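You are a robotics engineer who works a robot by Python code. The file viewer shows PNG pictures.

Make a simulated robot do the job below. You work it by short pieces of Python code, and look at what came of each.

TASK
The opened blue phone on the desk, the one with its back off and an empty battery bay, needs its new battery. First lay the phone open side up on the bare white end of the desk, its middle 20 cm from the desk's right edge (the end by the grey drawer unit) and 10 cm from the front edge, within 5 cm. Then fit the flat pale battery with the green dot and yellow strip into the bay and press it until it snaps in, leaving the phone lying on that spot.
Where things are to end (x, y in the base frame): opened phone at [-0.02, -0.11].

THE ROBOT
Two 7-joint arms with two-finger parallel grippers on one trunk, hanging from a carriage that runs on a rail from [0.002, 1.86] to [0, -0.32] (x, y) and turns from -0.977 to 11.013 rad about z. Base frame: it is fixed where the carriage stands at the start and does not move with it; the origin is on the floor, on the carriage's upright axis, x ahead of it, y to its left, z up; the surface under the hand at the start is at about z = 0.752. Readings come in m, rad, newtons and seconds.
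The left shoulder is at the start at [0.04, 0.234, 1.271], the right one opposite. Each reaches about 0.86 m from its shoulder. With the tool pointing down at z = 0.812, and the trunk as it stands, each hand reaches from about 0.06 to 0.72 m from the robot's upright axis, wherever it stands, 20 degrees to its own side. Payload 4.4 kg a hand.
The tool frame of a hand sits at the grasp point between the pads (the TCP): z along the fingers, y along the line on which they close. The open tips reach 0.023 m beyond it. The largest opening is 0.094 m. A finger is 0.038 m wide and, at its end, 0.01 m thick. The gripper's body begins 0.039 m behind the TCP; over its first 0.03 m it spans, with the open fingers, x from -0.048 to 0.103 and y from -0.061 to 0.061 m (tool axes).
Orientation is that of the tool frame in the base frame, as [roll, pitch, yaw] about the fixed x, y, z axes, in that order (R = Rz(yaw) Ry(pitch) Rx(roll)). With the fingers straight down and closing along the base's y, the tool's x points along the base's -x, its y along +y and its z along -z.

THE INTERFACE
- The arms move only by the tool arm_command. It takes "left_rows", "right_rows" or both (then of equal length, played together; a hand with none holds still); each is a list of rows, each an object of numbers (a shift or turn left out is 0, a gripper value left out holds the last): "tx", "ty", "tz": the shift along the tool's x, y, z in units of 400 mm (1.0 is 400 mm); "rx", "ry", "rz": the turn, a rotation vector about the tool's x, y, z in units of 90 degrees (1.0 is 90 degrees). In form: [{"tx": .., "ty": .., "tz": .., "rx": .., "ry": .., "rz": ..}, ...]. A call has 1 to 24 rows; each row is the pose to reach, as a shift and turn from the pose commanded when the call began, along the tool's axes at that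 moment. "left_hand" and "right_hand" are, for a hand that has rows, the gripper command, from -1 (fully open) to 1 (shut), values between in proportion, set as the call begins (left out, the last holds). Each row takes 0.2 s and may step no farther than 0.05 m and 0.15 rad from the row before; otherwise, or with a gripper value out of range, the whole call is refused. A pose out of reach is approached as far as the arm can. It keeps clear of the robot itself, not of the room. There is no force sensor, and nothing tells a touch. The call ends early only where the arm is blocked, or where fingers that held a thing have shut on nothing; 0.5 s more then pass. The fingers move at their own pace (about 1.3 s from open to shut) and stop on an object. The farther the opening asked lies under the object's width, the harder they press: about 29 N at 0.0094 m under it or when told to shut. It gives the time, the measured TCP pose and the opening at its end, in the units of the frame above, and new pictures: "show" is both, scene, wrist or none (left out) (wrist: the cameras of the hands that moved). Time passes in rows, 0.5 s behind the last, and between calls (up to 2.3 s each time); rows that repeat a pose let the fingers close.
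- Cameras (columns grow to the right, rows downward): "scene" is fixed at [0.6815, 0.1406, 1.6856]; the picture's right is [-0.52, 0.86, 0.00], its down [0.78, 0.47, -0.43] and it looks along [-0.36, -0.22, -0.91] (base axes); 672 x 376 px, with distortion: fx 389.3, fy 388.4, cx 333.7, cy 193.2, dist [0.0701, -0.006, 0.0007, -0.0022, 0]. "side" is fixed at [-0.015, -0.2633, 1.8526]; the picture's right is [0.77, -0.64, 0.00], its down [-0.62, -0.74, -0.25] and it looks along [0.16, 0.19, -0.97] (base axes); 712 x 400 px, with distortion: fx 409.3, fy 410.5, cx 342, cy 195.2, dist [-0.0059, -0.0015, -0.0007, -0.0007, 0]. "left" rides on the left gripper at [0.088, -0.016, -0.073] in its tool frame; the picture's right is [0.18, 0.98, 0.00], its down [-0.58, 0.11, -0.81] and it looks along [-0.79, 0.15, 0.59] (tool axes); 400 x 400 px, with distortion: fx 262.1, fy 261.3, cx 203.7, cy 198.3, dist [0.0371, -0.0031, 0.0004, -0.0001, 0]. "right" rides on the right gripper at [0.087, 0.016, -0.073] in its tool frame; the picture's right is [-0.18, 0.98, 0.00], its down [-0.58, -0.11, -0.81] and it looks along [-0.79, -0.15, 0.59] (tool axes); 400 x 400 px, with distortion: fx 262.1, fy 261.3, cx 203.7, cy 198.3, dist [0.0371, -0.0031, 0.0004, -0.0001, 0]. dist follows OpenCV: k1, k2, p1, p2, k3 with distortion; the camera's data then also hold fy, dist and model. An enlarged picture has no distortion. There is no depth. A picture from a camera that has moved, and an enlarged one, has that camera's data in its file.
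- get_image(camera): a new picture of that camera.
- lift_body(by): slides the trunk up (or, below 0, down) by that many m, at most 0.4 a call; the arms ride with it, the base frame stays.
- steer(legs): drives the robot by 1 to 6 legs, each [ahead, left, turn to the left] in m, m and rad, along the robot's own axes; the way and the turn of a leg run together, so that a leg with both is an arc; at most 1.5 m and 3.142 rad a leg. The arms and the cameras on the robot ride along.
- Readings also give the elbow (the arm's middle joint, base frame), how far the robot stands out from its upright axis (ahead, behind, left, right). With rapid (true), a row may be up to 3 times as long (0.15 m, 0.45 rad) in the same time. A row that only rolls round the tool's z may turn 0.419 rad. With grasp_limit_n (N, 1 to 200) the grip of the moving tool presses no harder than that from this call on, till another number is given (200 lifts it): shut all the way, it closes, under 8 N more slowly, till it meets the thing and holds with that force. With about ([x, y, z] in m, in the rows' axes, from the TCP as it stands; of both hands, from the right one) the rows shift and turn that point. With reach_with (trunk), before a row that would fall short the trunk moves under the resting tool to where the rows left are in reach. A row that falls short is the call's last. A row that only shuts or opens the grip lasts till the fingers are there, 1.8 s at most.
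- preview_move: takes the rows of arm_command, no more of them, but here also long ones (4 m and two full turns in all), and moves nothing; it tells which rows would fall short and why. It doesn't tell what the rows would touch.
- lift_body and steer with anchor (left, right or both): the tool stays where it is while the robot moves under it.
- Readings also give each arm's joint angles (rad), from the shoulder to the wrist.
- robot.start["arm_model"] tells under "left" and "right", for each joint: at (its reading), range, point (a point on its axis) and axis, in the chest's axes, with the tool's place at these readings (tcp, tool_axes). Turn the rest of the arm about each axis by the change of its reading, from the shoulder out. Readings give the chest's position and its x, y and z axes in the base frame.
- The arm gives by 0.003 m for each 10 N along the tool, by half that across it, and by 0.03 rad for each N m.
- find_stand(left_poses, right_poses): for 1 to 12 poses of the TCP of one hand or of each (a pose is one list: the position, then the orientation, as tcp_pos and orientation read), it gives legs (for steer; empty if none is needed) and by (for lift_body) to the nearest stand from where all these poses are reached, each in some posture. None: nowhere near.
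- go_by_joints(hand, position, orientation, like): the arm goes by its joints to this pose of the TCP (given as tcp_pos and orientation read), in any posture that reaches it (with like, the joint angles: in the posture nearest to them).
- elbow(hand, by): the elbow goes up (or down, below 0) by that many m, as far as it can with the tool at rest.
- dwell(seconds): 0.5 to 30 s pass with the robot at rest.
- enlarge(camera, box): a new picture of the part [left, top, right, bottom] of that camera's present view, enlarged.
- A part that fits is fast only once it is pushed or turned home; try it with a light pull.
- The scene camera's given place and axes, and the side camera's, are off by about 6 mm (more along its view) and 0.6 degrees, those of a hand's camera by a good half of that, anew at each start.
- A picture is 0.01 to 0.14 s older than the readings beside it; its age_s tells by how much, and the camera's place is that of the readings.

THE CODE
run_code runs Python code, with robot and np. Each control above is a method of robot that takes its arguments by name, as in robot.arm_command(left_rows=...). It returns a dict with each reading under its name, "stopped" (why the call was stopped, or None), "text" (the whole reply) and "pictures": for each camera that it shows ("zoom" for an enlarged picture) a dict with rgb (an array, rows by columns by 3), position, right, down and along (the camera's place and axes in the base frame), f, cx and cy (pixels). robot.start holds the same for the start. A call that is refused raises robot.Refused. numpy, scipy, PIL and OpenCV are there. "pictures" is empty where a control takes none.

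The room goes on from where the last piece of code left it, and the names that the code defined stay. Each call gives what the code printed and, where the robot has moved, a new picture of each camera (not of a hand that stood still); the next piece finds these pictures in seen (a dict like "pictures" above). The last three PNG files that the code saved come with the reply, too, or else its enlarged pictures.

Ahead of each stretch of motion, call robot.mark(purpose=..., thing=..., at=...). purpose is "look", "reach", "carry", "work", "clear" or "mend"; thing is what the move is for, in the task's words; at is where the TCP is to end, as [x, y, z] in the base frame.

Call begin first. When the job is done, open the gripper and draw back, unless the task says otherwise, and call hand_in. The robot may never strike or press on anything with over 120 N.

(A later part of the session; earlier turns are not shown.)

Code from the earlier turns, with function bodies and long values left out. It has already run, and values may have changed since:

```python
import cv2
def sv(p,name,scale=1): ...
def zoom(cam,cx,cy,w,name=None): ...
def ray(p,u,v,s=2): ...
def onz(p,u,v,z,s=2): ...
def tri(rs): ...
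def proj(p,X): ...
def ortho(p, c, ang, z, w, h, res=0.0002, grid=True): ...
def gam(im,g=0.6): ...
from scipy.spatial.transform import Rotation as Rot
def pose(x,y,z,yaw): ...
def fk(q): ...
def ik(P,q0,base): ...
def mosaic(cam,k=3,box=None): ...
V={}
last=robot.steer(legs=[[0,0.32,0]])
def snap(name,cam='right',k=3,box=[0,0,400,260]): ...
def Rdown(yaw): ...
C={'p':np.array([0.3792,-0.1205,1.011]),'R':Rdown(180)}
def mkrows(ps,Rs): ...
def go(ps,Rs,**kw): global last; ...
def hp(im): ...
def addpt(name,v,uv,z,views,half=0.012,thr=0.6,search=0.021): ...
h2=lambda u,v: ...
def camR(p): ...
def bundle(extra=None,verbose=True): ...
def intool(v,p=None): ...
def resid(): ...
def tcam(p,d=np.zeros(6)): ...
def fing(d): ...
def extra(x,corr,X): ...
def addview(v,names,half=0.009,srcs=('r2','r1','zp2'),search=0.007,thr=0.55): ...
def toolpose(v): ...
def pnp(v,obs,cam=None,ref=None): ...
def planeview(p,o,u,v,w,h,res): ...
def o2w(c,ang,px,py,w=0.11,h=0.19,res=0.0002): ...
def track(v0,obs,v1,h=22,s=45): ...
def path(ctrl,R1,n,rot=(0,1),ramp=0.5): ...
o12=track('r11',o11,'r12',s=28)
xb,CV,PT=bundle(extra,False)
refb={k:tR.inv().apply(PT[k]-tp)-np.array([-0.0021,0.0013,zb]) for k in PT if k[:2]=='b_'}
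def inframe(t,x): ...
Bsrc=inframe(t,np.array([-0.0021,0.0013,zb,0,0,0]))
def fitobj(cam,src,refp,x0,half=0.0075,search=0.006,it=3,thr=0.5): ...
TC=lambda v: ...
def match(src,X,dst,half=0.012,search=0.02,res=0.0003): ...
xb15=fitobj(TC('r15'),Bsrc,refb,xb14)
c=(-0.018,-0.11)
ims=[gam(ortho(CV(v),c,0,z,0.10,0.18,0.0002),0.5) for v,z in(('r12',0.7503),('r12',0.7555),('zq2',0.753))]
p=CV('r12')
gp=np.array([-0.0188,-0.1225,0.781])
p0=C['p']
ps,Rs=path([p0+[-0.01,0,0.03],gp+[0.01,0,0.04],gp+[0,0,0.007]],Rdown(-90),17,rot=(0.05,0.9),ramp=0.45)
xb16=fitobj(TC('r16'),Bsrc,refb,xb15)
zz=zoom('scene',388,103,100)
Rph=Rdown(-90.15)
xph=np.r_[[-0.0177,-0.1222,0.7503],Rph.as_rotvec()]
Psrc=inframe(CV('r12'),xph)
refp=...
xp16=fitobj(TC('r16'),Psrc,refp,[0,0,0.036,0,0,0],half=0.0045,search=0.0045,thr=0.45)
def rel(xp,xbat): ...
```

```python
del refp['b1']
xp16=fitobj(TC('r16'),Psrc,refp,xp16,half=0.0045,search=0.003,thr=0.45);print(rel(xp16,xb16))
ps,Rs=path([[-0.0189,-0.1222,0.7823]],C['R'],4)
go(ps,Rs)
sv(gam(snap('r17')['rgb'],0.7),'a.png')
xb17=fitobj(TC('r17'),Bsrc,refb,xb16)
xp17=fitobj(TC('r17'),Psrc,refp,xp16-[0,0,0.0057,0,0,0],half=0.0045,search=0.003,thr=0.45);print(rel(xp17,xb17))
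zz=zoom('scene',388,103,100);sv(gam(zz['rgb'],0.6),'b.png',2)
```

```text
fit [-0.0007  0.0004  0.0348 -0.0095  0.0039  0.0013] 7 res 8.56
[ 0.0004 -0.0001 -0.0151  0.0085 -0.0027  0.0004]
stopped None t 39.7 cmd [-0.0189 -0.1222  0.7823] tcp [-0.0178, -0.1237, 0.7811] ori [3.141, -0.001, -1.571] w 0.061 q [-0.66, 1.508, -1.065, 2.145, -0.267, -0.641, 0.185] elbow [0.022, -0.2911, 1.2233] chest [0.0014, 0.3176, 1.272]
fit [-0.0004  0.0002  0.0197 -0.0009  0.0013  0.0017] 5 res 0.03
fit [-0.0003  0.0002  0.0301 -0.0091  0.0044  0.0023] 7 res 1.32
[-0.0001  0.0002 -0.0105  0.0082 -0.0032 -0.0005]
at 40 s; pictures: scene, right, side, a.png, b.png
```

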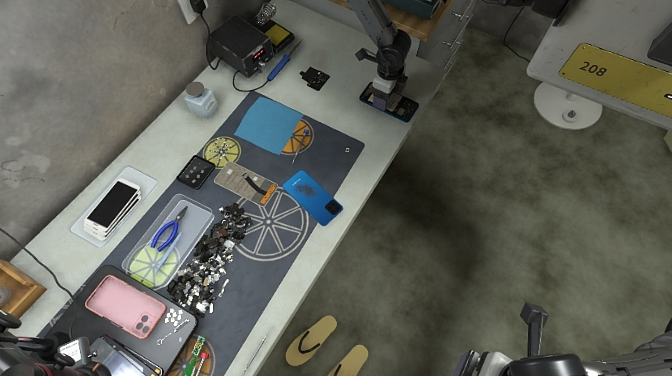

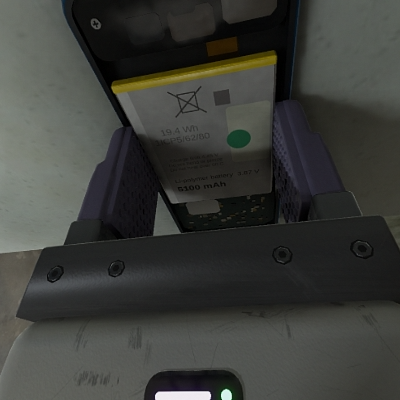

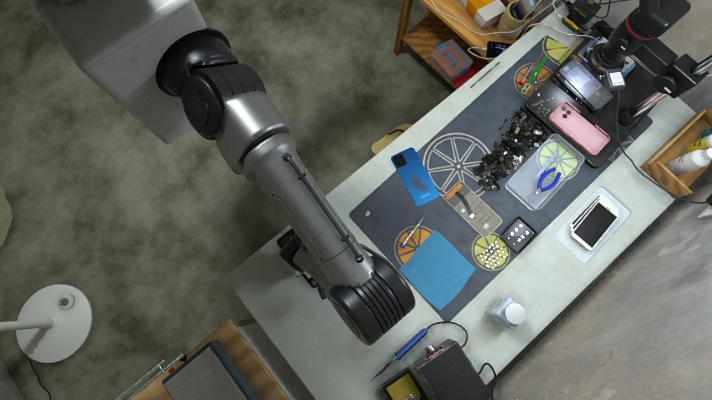

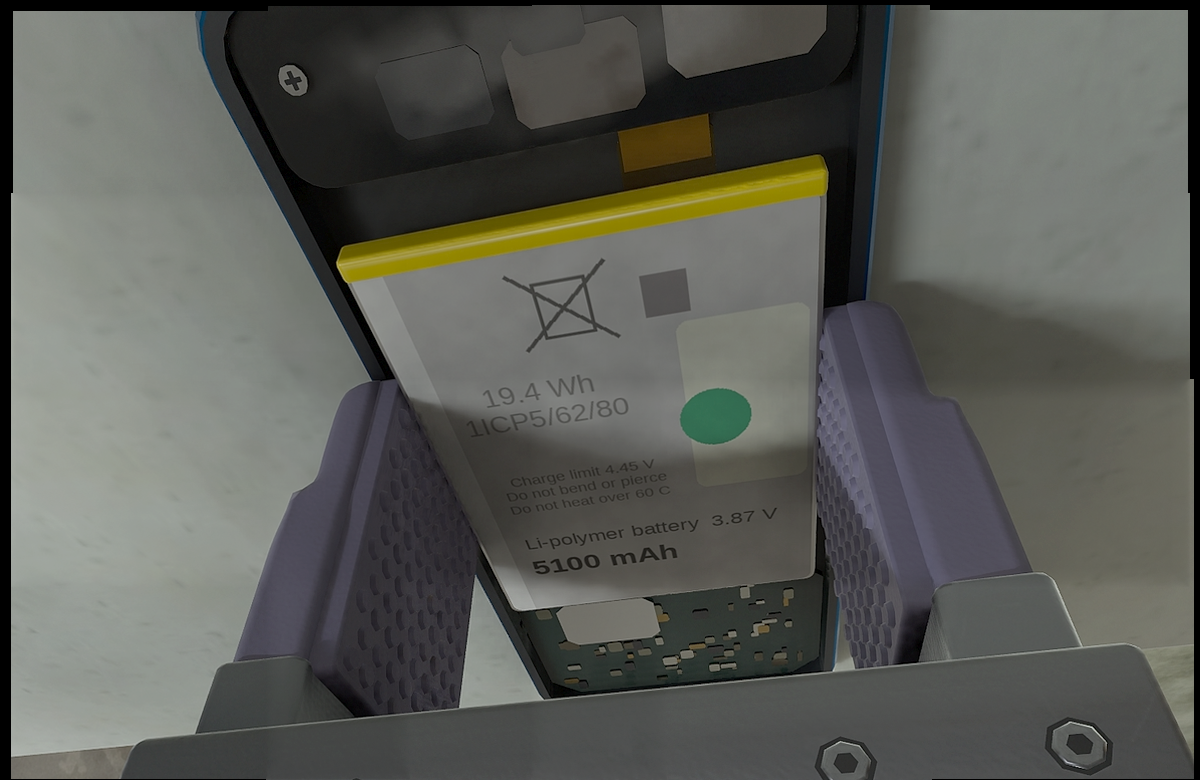

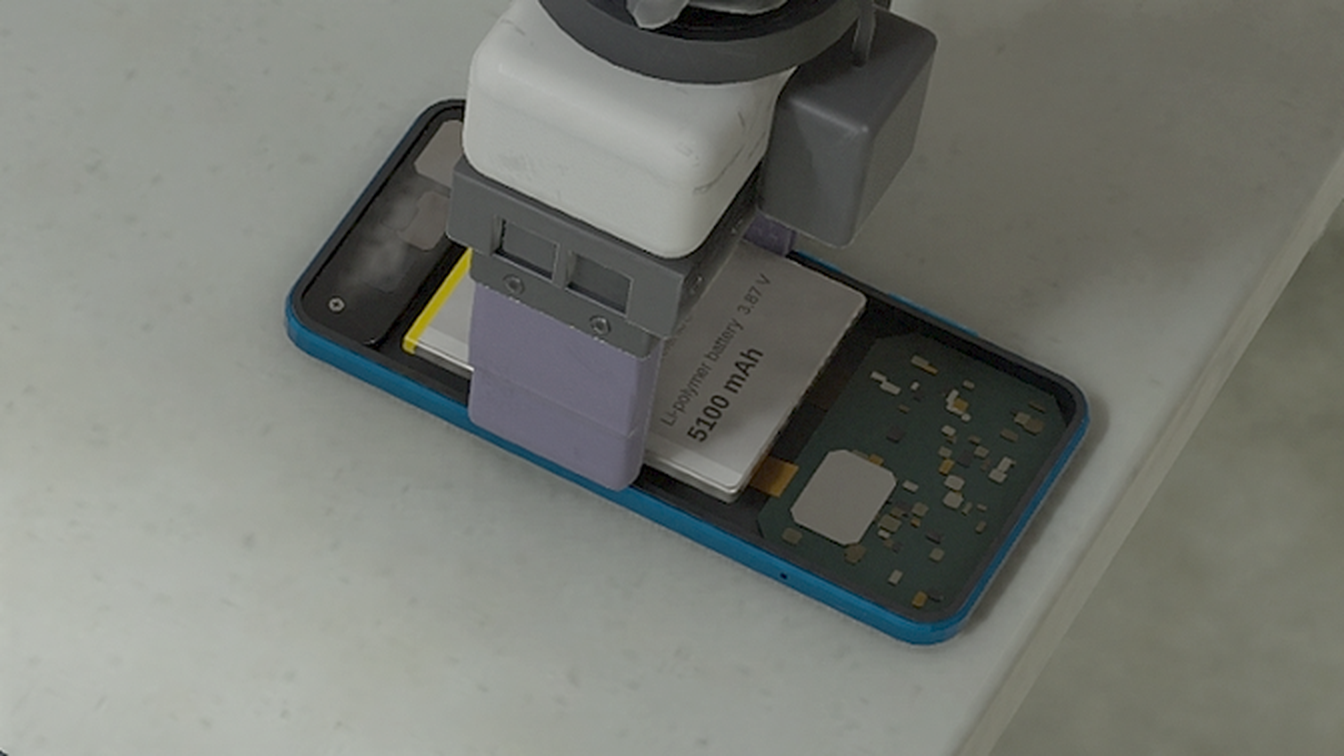

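```python
go([C['p']],[C['R']],right_hand=-0.42)
sv(gam(snap('r18')['rgb'],0.7),'a.png')
xb18=fitobj(TC('r18'),Bsrc,refb,xb17+[0,0,0.004,0,0,0])
xp18=fitobj(TC('r18'),Psrc,refp,xp17,half=0.0045,search=0.003,thr=0.45);print(rel(xp18,xb18))
zz18=zoom('scene',388,103,100);sv(gam(zz18['rgb'],0.6),'b.png',2)
```

```text
stopped None t 40.6 cmd [-0.0189 -0.1222  0.7823] tcp [-0.0178, -0.1237, 0.7811] ori [-3.14, -0.001, -1.571] w 0.0672 q [-0.66, 1.508, -1.066, 2.145, -0.267, -0.641, 0.185] elbow [0.022, -0.2911, 1.2233] chest [0.0014, 0.3175, 1.272]
fit [ 0.0014  0.0006  0.0241 -0.0041  0.0024  0.0013] 5 res 0.02
fit [-0.0005  0.0002  0.0301 -0.0074  0.0044  0.002 ] 7 res 0.97
[ 0.002   0.0005 -0.0061  0.0032 -0.002  -0.0007]
at 41 s; pictures: scene, right, side, a.png, b.png
```

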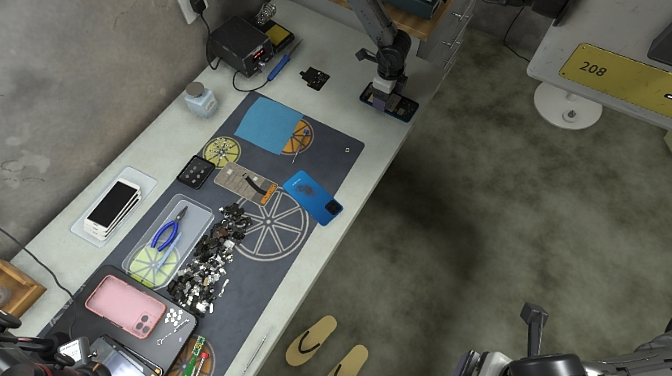

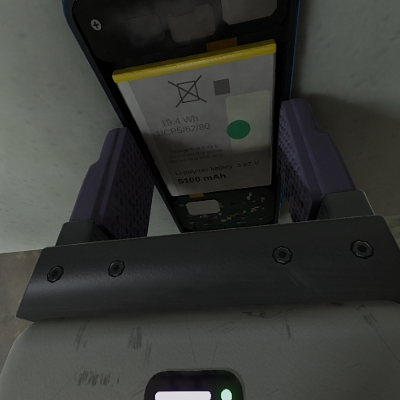

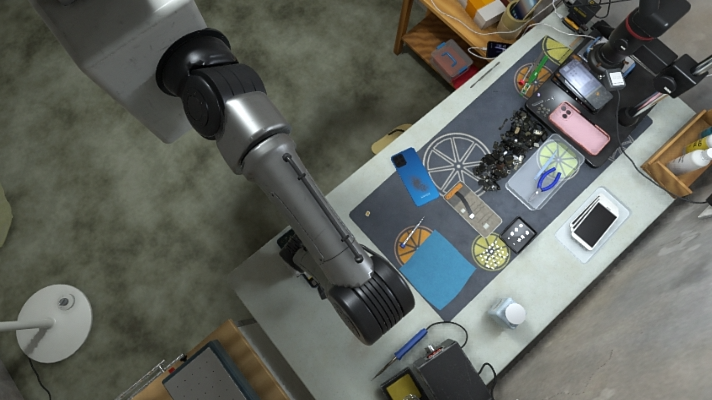

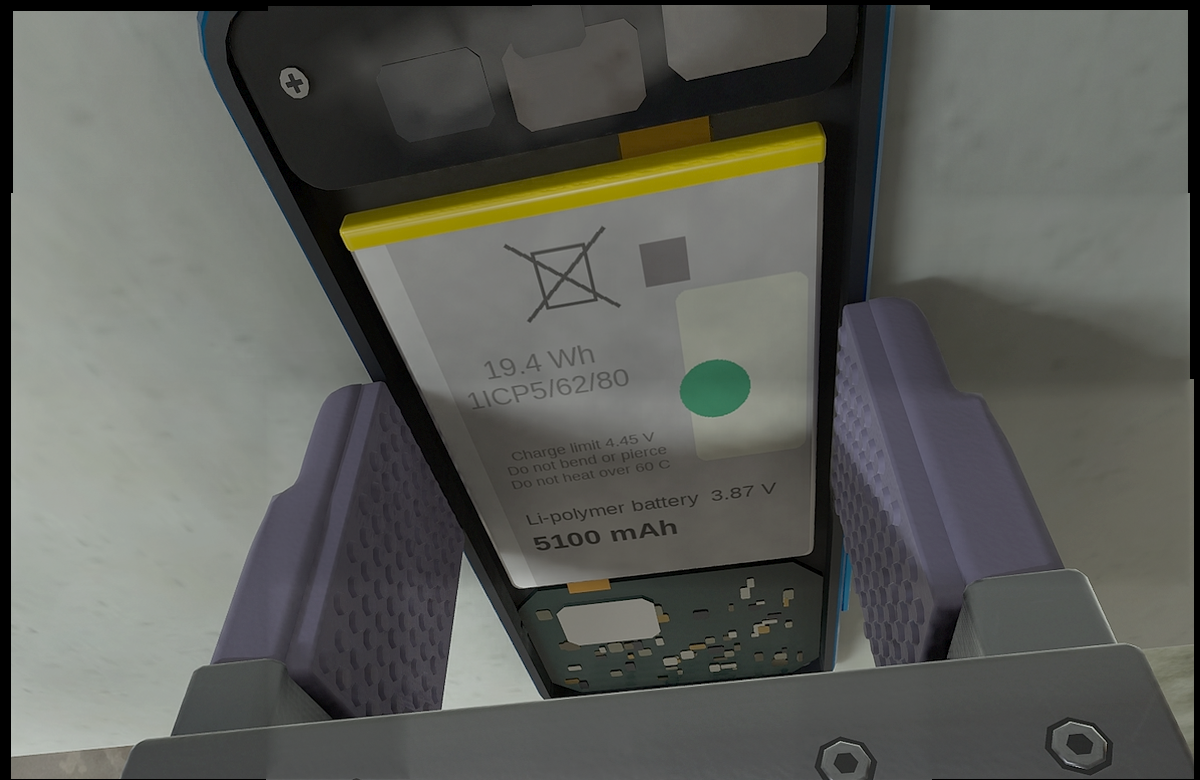

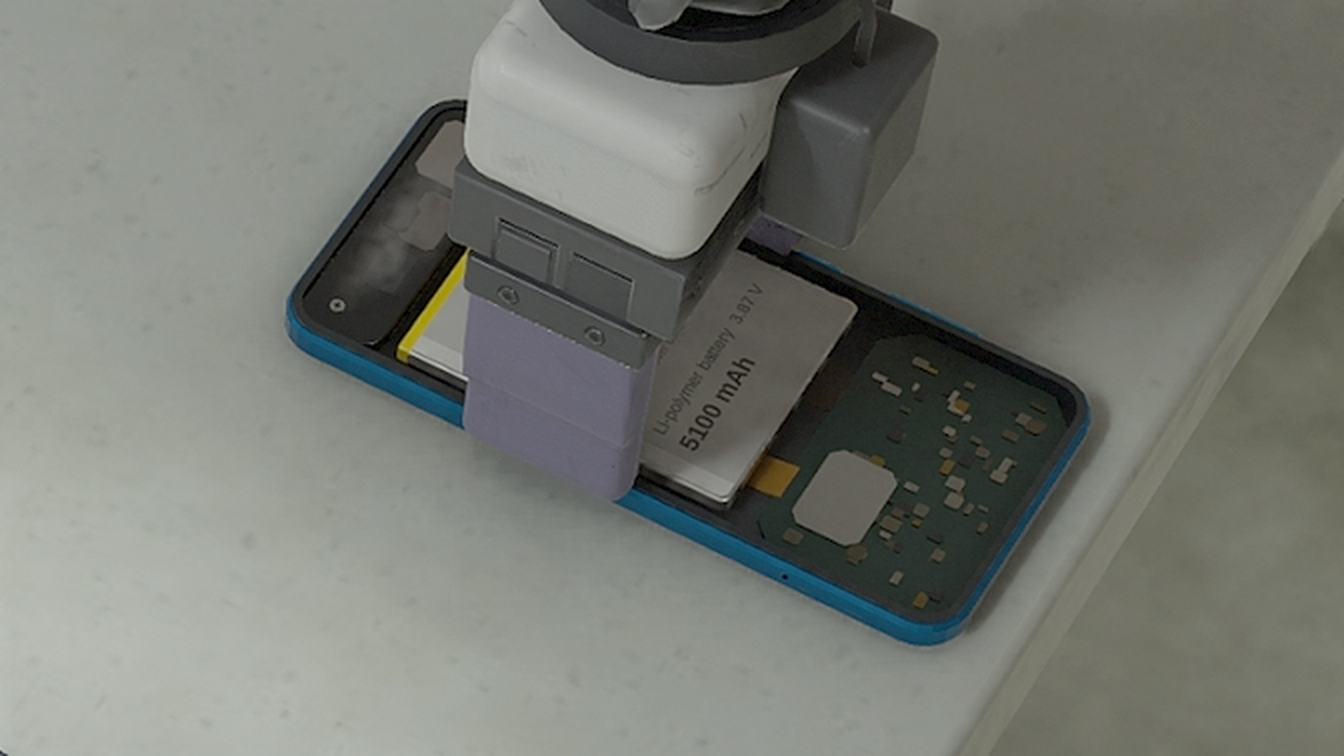

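```python
pc=np.array([-0.019,-0.1233,0.7828])
robot.mark(purpose="work",thing="battery",at=[-0.019,-0.1233,0.780])
ps,Rs=path([pc+[0,0,0.006]],C['R'],2)
go(ps,Rs)
go([C['p']],[C['R']],right_hand=1)
if last['right_grip_width']<0.01:
    ps,Rs=path([pc-[0,0,0.006]],C['R'],8)
    go(ps+[ps[-1]],Rs+[Rs[-1]])
sv(gam(snap('r19')['rgb'],0.7),'a.png')
zz19=zoom('scene',388,103,100);sv(gam(zz19['rgb'],0.6),'b.png',2)
```

```text
stopped None t 41.4 cmd [-0.019  -0.1233  0.7888] tcp [-0.0192, -0.1252, 0.7878] ori [-3.14, -0.001, -1.571] w 0.0672 q [-0.668, 1.527, -1.068, 2.162, -0.283, -0.644, 0.206] elbow [0.0244, -0.2908, 1.227] chest [0.0014, 0.3175, 1.272]
stopped None t 42.8 cmd [-0.019  -0.1233  0.7888] tcp [-0.0192, -0.1252, 0.788] ori [-3.14, -0.001, -1.571] w 0.0001 q [-0.668, 1.527, -1.068, 2.162, -0.283, -0.644, 0.206] elbow [0.0244, -0.2908, 1.227] chest [0.0014, 0.3175, 1.272]
stopped None t 44.7 cmd [-0.019  -0.1233  0.7768] tcp [-0.0182, -0.1235, 0.7797] ori [-3.14, -0.003, -1.571] w 0.0001 q [-0.658, 1.503, -1.065, 2.14, -0.265, -0.637, 0.18] elbow [0.0186, -0.2889, 1.2187] chest [0.0016, 0.3171, 1.2722]
at 45 s; pictures: scene, right, side, a.png, b.png
```

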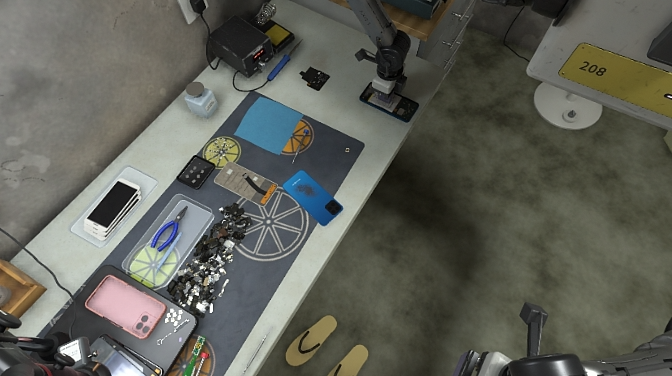

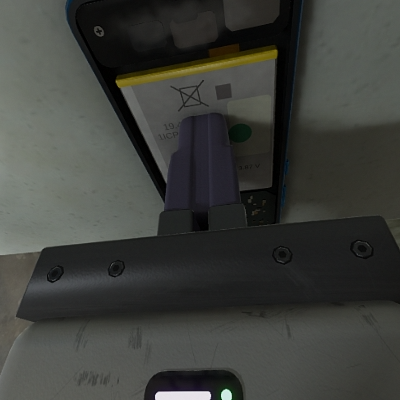

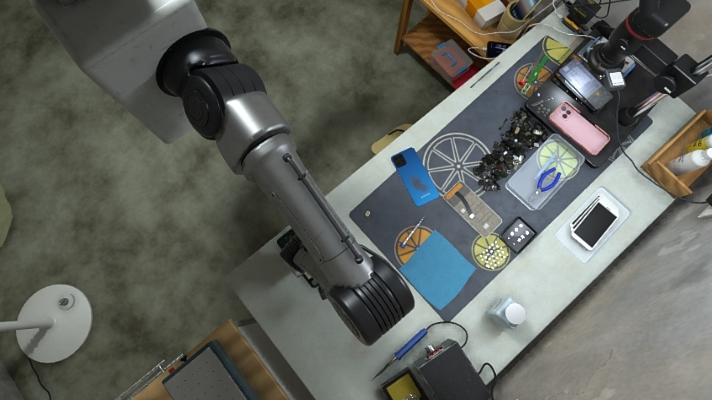

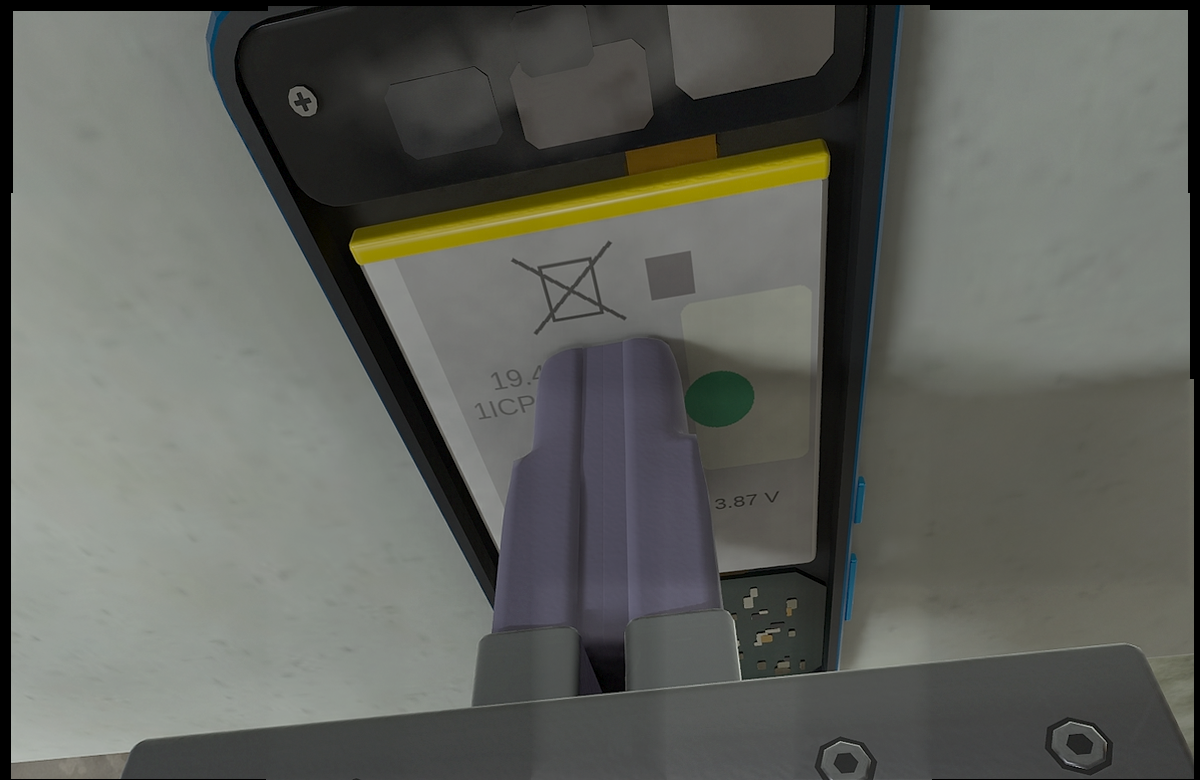

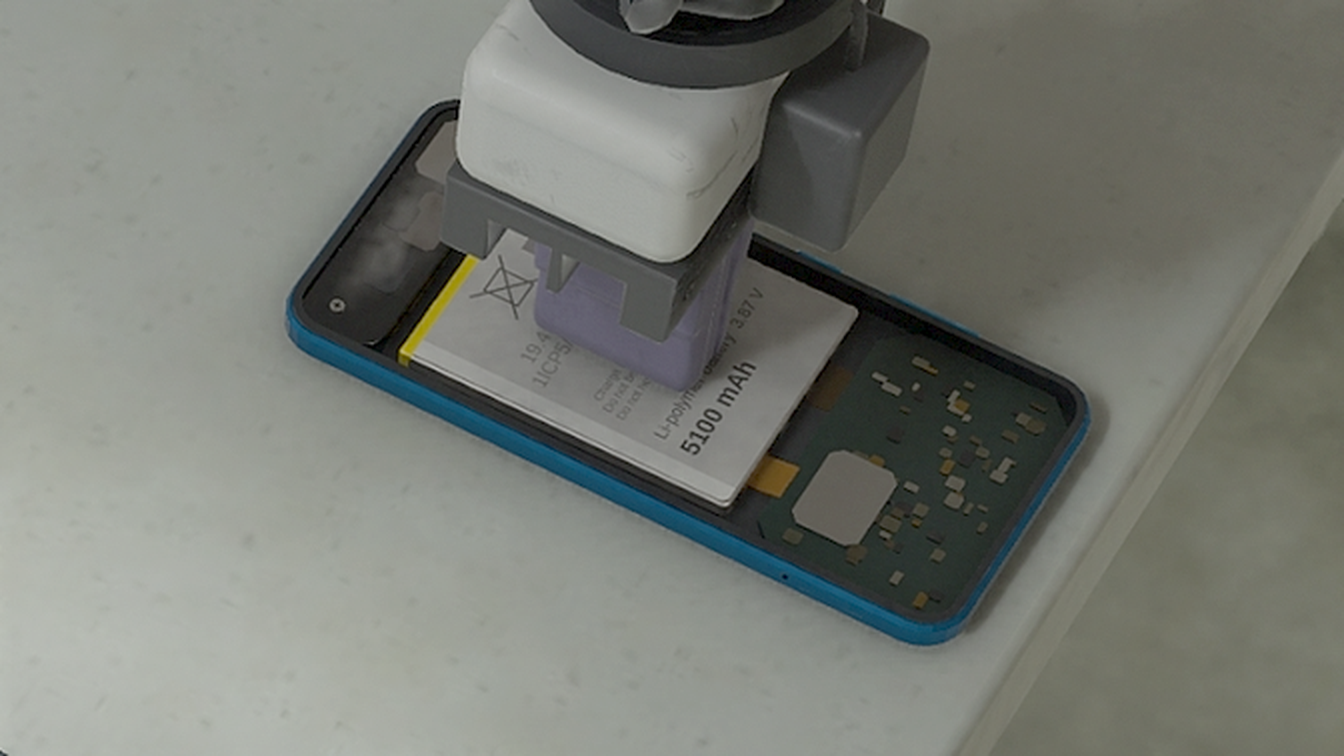

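```python
# references from the picture just after release (same light), only parts the shut fingers do not hide
B18=inframe(TC('r18'),xb18);P18=inframe(TC('r18'),xp18)
refb2={k:onz(B18,*q,0,1) for k,q in dict(x=(565,275),sq=(665,261),v=(752,492),a=(497,368),b=(482,400),lab=(800,277),dot=(742,380)).items()}
refp2={k:refp[k] for k in('screw','c1','c2','c3','c4')}
refp2.update(b4=onz(P18,762,628,-0.002,1),b5=onz(P18,786,598,-0.002,1),b6=onz(P18,778,655,-0.002,1))
def state(v,xb0,xp0):
    a=fitobj(TC(v),B18,refb2,xb0,half=0.004,search=0.004,thr=0.45);b=fitobj(TC(v),P18,refp2,xp0,half=0.004,search=0.004,thr=0.45);print(v,'battery top in bay frame',rel(b,a));return a,b
xb19,xp19=state('r19',xb18-[0.001,0,0.0005,0,0,0],xp18-[0.001,0,0.002,0,0,0])
```

```text
fit [-0.0005  0.0011  0.0237 -0.0051  0.0023  0.0022] 7 res 0.2
fit [-0.002   0.0007  0.0287 -0.0084  0.0032  0.0029] 8 res 0.13
r19 battery top in bay frame [ 0.0016  0.0004 -0.005   0.0033 -0.0009 -0.0007]
at 45 s; pictures: none, as the robot has not moved
```

```python
ps,Rs=path([pc-[0,0,0.0115]],C['R'],5)
go(ps+[ps[-1]],Rs+[Rs[-1]])
sv(gam(snap('r20')['rgb'],0.7),'a.png')
zz20=zoom('scene',388,103,100);sv(gam(zz20['rgb'],0.6),'b.png',2)
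xb20,xp20=state('r20',xb19,xp19)
```

```text
stopped None t 46.0 cmd [-0.019  -0.1233  0.7713] tcp [-0.0182, -0.1236, 0.7796] ori [3.141, -0.001, -1.571] w 0.0001 q [-0.656, 1.503, -1.065, 2.14, -0.257, -0.637, 0.173] elbow [0.0186, -0.2889, 1.2187] chest [0.0001, 0.3147, 1.2723]
fit [-0.0005  0.0011  0.0236 -0.0035  0.0027  0.0021] 7 res 0.21
fit [-0.002   0.0007  0.0286 -0.0058  0.0037  0.0029] 8 res 0.19
r20 battery top in bay frame [ 0.0016  0.0004 -0.005   0.0023 -0.001  -0.0009]
at 46 s; pictures: scene, side, a.png, b.png
```

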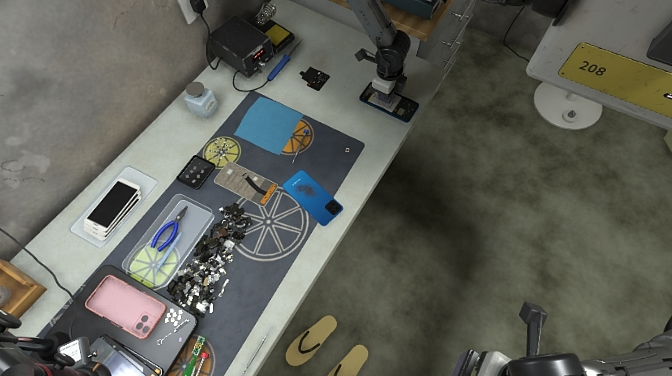

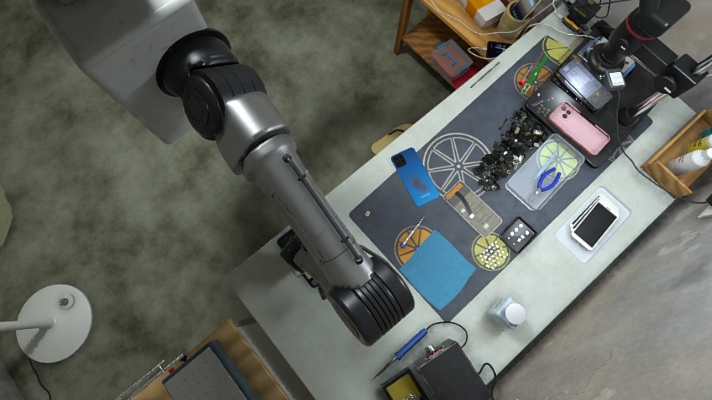

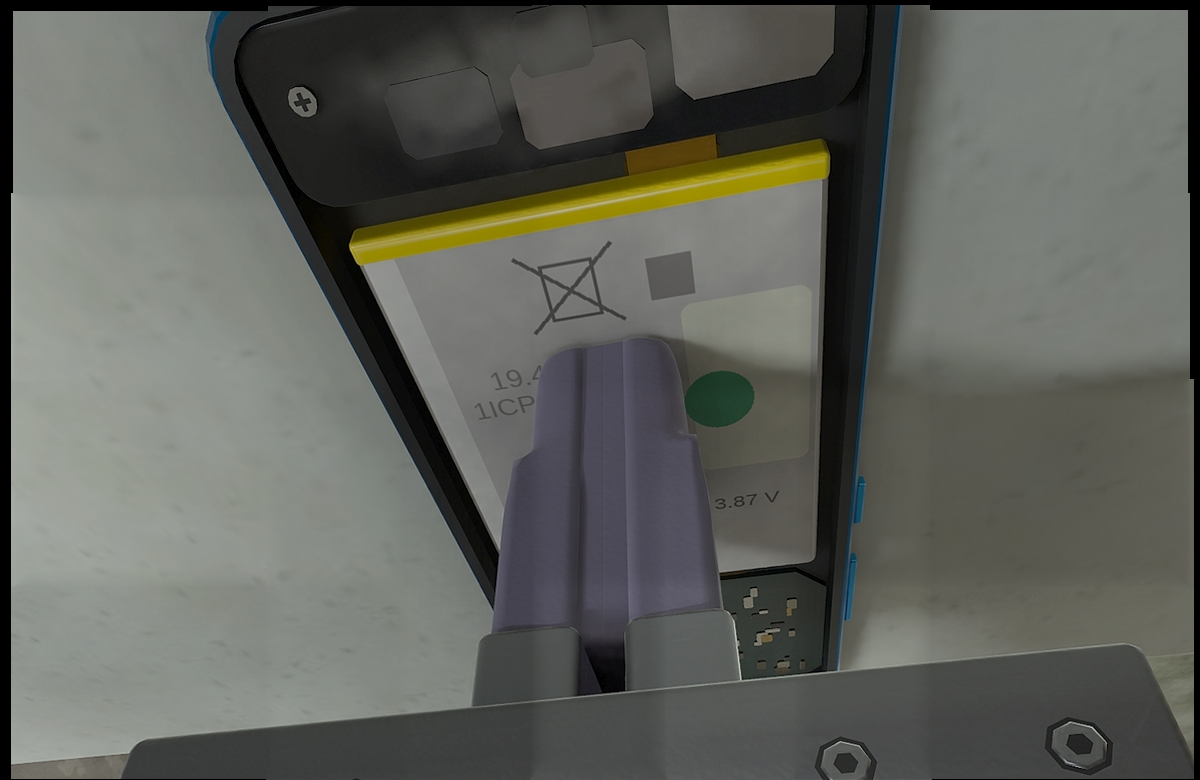

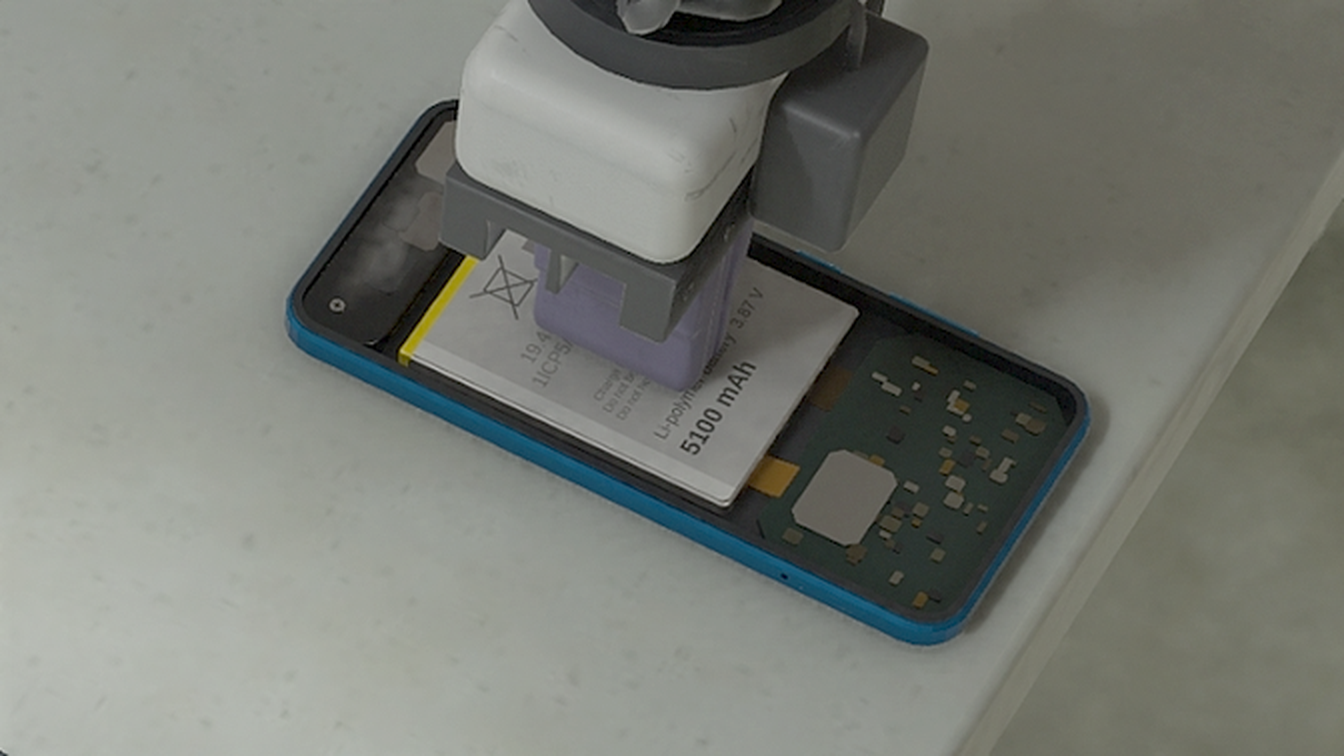

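```python
robot.mark(purpose="clear",thing="battery",at=[-0.019,-0.1233,0.80])
ps,Rs=path([pc+[0,0,0.014]],C['R'],6)
go(ps,Rs)
sv(gam(snap('r21')['rgb'],0.7),'a.png')
zz21=zoom('scene',388,103,100);sv(gam(zz21['rgb'],0.6),'b.png',2)
dz=last['right_tcp_pos'][2]-0.7796
xb21,xp21=state('r21',xb20+[0,0,dz,0,0,0],xp20+[0,0,dz,0,0,0])
for n,z in(('z18',zz18),('z19',zz19),('z20',zz20),('z21',zz21)): V[n]=dict(z,cam='scene')
for n in('z19','z20','z21'): track('z18',{'txt':(358,212),'corner':(412,168),'screw':(168,152),'board':(476,228)},n,h=10,s=8)
```

```text
stopped None t 47.5 cmd [-0.019  -0.1233  0.7968] tcp [-0.0184, -0.1241, 0.7972] ori [3.141, -0.001, -1.571] w 0.0001 q [-0.674, 1.552, -1.073, 2.187, -0.298, -0.651, 0.23] elbow [0.0287, -0.289, 1.2345] chest [0.0001, 0.3159, 1.2713]
fit [ 0.0003  0.0008  0.0401 -0.0044  0.0036  0.0009] 7 res 0.22
fit [-0.0013  0.0005  0.0453 -0.0211  0.0082  0.0018] 7 res 0.47
r21 battery top in bay frame [ 0.0016  0.0005 -0.0051  0.0167 -0.0045 -0.0008]
txt [358.4 214.1] 0.96; corner [411.8 169.7] 0.97; screw [168. 152.] 1.0; board [476. 228.] 0.99; 
txt [358.4 214.1] 0.97; corner [411.7 169.6] 0.97; screw [168.  151.9] 1.0; board [476.  227.9] 0.98; 
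txt [358.3 213.7] 0.97; corner [411.9 169.4] 0.97; screw [167.9 151.8] 1.0; board [476.  227.8] 0.98;
at 48 s; pictures: scene, right, side, a.png, b.png
```

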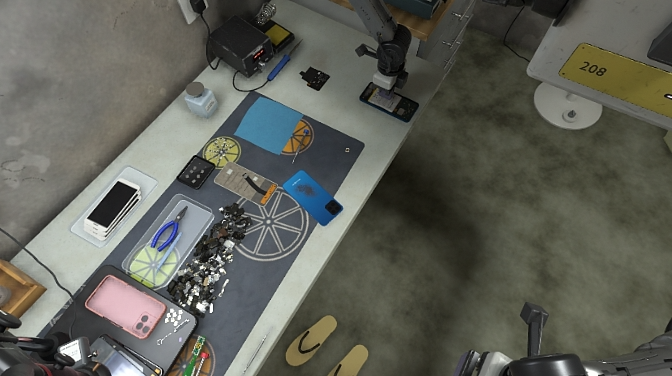

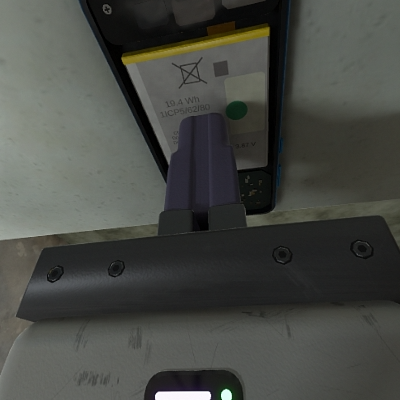

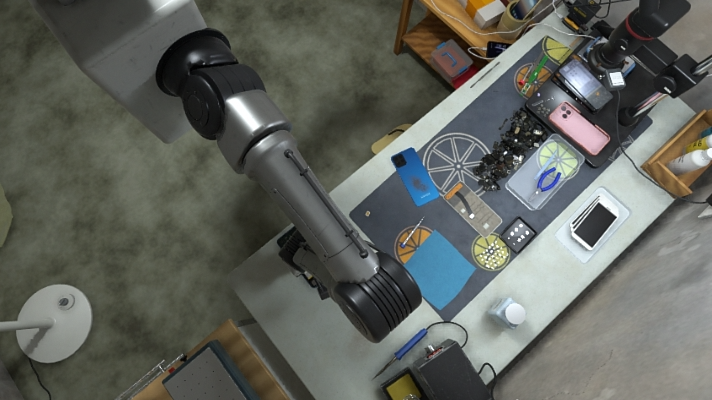

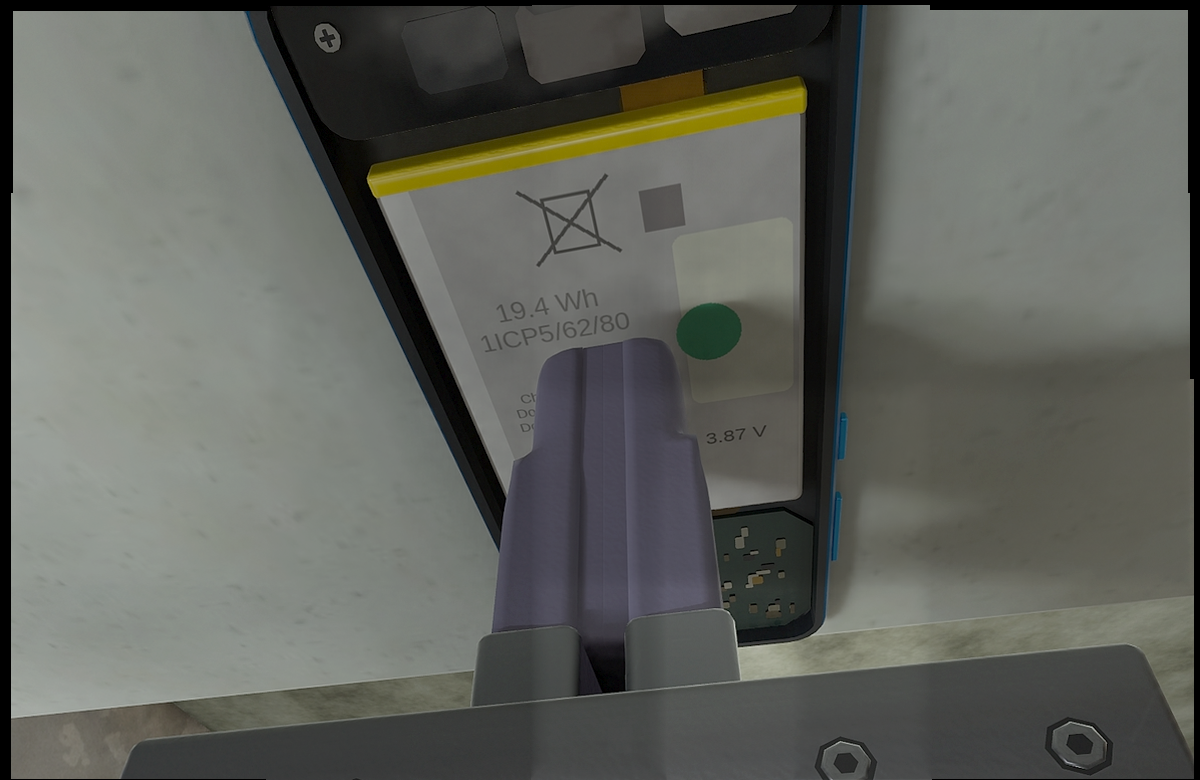

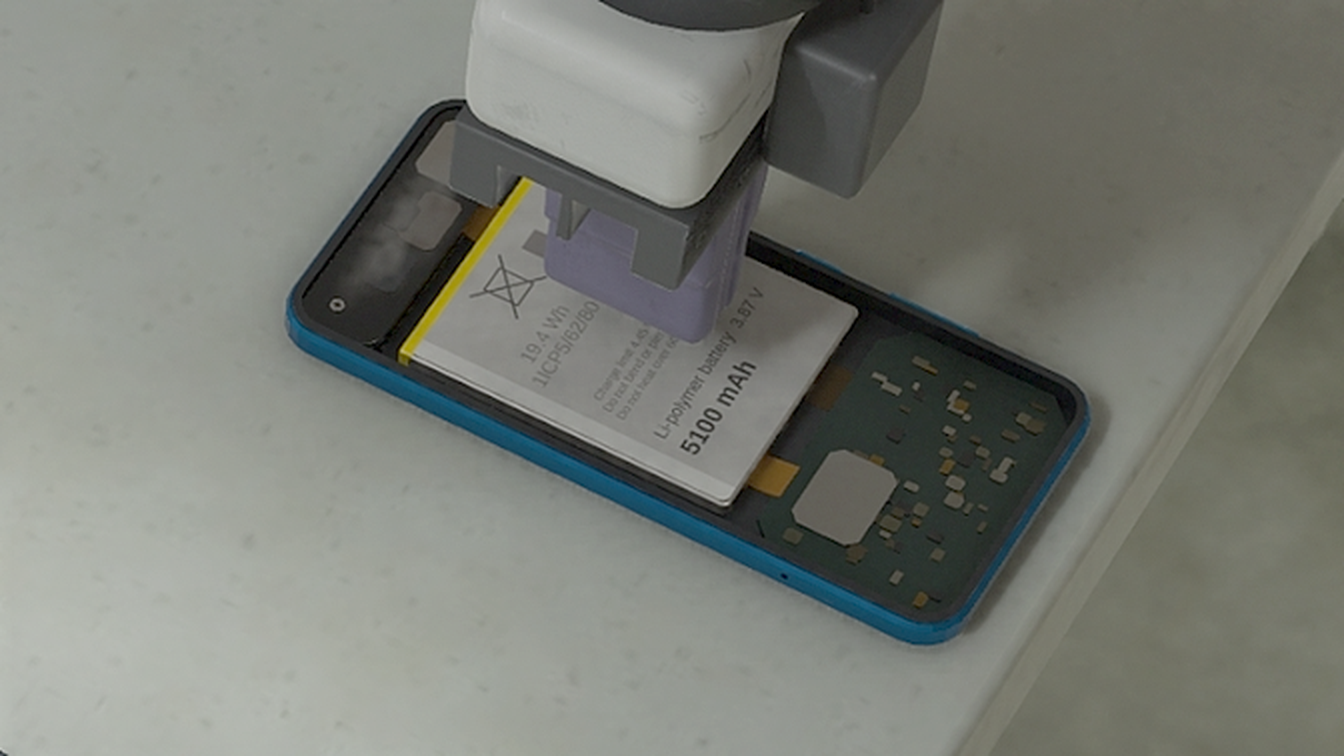

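```python
def heights(hv,hpose,sv_,pts):
    # hand camera posed in the phone frame; scene camera posed in the phone frame
    h=inframe(TC(hv),hpose) if hpose is not None else Psrc; s=inframe(CV(sv_),xph);out={}
    for k,(uv,z,half) in pts.items():
        for _ in range(3):
            X=onz(h,*uv,z,1);q,m=match(h,X,s,half,0.003,0.0002)
            if q is None: break
            Y,e=tri([ray(h,*uv,1),ray(s,*q,1)]);z=Y[2]
        if q is not None: print(k,(Y*1e3).round(2),e,round(m,2))
heights('r12',None,'zq1',{'screw':(o12['p_screw'],-0.0052,0.003),'gold':(o12['p_gold'],0,0.005),'g3':(o12['p_g3'],0,0.005),'c3':((682,98),-0.0055,0.003),'board':((765,628),-0.002,0.005)})
x=xp21.copy();x[3:5]=[-0.007,0.004]
heights('r21',x,'z21',{'screw':((328,38),-0.0052,0.003),'c3':((684,32),-0.0055,0.003),'board':((756,578),-0.002,0.005),'x':((570,221),-0.005,0.005),'t1':((520,325),-0.005,0.006),'v':((745,434),-0.005,0.004)})
z=robot.enlarge(camera='right',box=[105,20,175,90])['pictures']['zoom'];z2=robot.enlarge(camera='right',box=[215,5,285,75])['pictures']['zoom']
sv(gam(np.hstack([z['rgb'],z2['rgb']]),0.45),'a.png',2)
sv(gam(zz21['rgb'][130:290,320:480],0.5),'b.png',6)
```

```text
screw [ 58.48 -27.79  -5.32] [0.0, 0.0] 0.92
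gold [32.99  0.13 -0.2 ] [0.0002, 0.0002] 0.57
g3 [32.86 -7.91 -0.2 ] [0.0001, 0.0001] 0.53
c3 [50.68 15.91 -4.49] [0.0001, 0.0001] 0.93
board [-61.11  21.84  -2.19] [0.0, 0.0] 0.73
screw [ 58.27 -27.81  -5.31] [0.0002, 0.0002] 0.9
board [-68.47  20.61  -2.08] [0.0001, 0.0001] 0.85
x [29.42 -3.62 -4.4 ] [0.0, 0.0] 0.97
t1 [ 13.42 -15.97  -4.51] [0.0001, 0.0001] 0.83
v [-18.13  20.09  -4.49] [0.0, 0.0] 0.96
at 48 s; pictures: a.png, b.png
```

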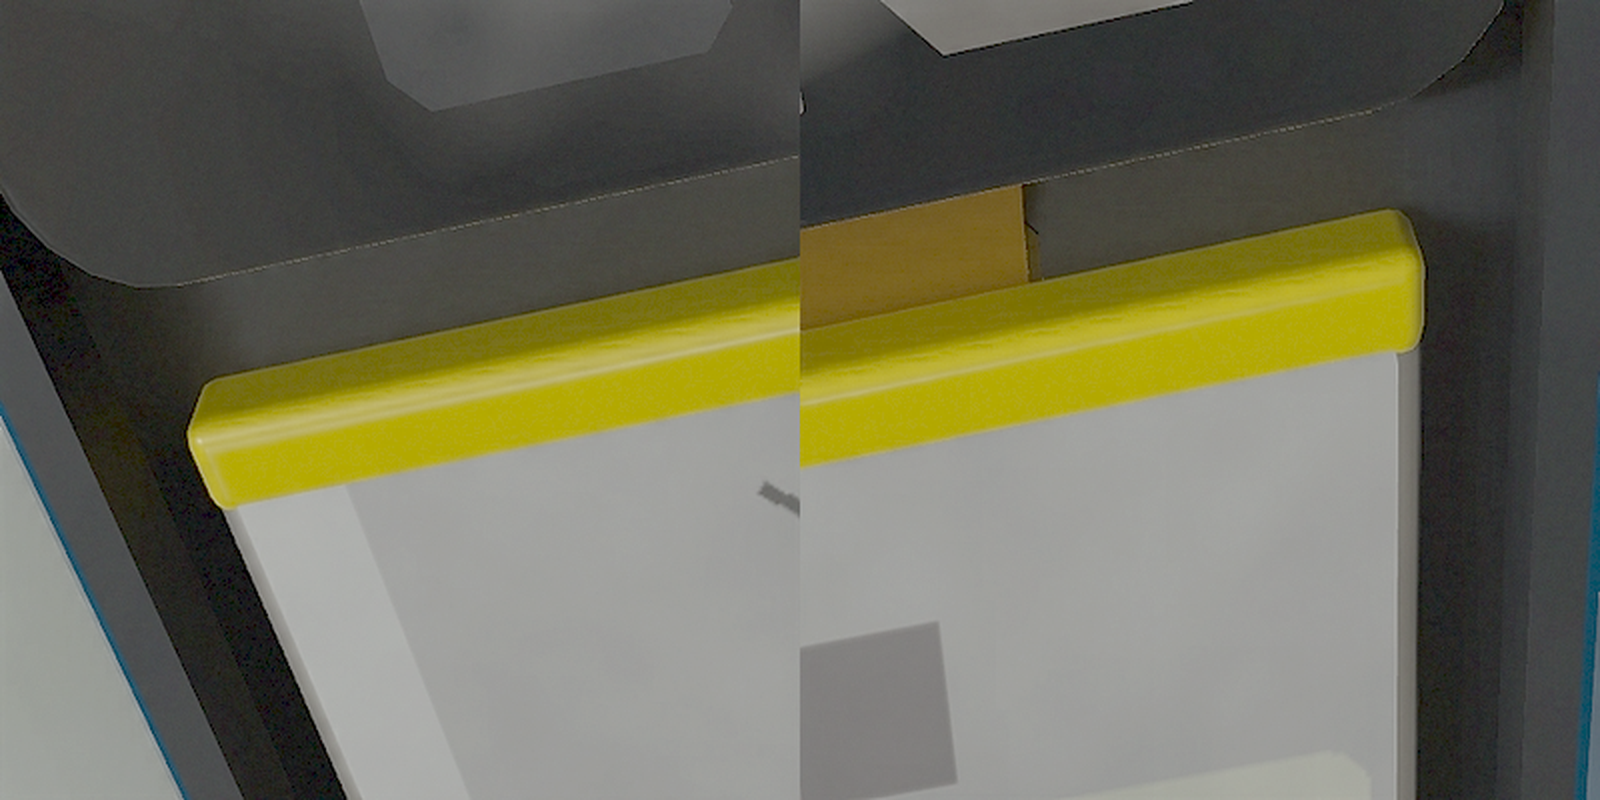

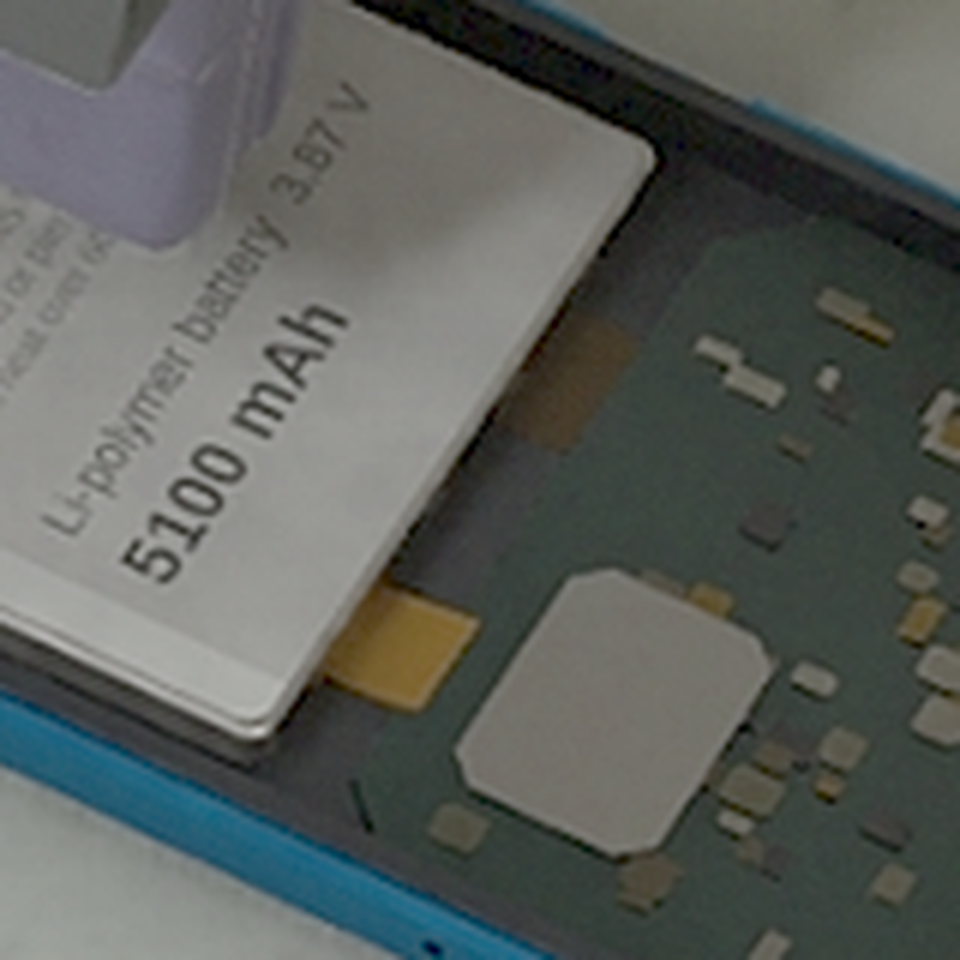

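```python
end=[0.01,-0.135,0.885]
robot.mark(purpose="clear",thing="battery",at=end)
ps,Rs=path([C['p']+[0,0,0.05],end],C['R'],7)
pv=robot.preview_move(right_rows=mkrows(ps,Rs));print(pv['text'])
if 'every row is in reach' in pv['text']: go(ps,Rs,right_hand=-1)
V['fin']=mosaic('scene',3,[40,0,460,376]);sv(V['fin'],'a.png')
V['zf']=dict(zoom('scene',388,103,100),cam='scene');sv(gam(V['zf']['rgb'],0.6),'b.png',2)
track('z18',{'txt':(358,212),'corner':(412,168),'screw':(168,152),'board':(476,228)},'zf',h=10,s=8)
im=gam(ortho(CV('fin'),(-0.02,-0.11),0,0.749,0.5,0.3,0.0005),0.6).copy()
cv2.drawMarker(im,(500,300),(255,0,0));cv2.line(im,(100,0),(100,600),(255,0,0));cv2.line(im,(0,100),(1000,100),(255,0,0));sv(im,'c.png')
```

```text
every row is in reach
stopped None t 49.2 cmd [ 0.01  -0.135  0.885] tcp [0.0104, -0.1362, 0.884] ori [-3.14, -0.001, -1.571] w 0.0934 q [-0.656, 1.852, -1.141, 2.402, -0.412, -0.646, 0.452] elbow [0.0943, -0.2846, 1.3254] chest [0.0001, 0.3158, 1.2713]
txt [358.3 213.7] 0.96; corner [411.3 170.1] 0.98; screw [168.  151.8] 1.0; board [476.  227.8] 0.98;
at 49 s; pictures: scene, right, side, a.png, b.png, c.png
```

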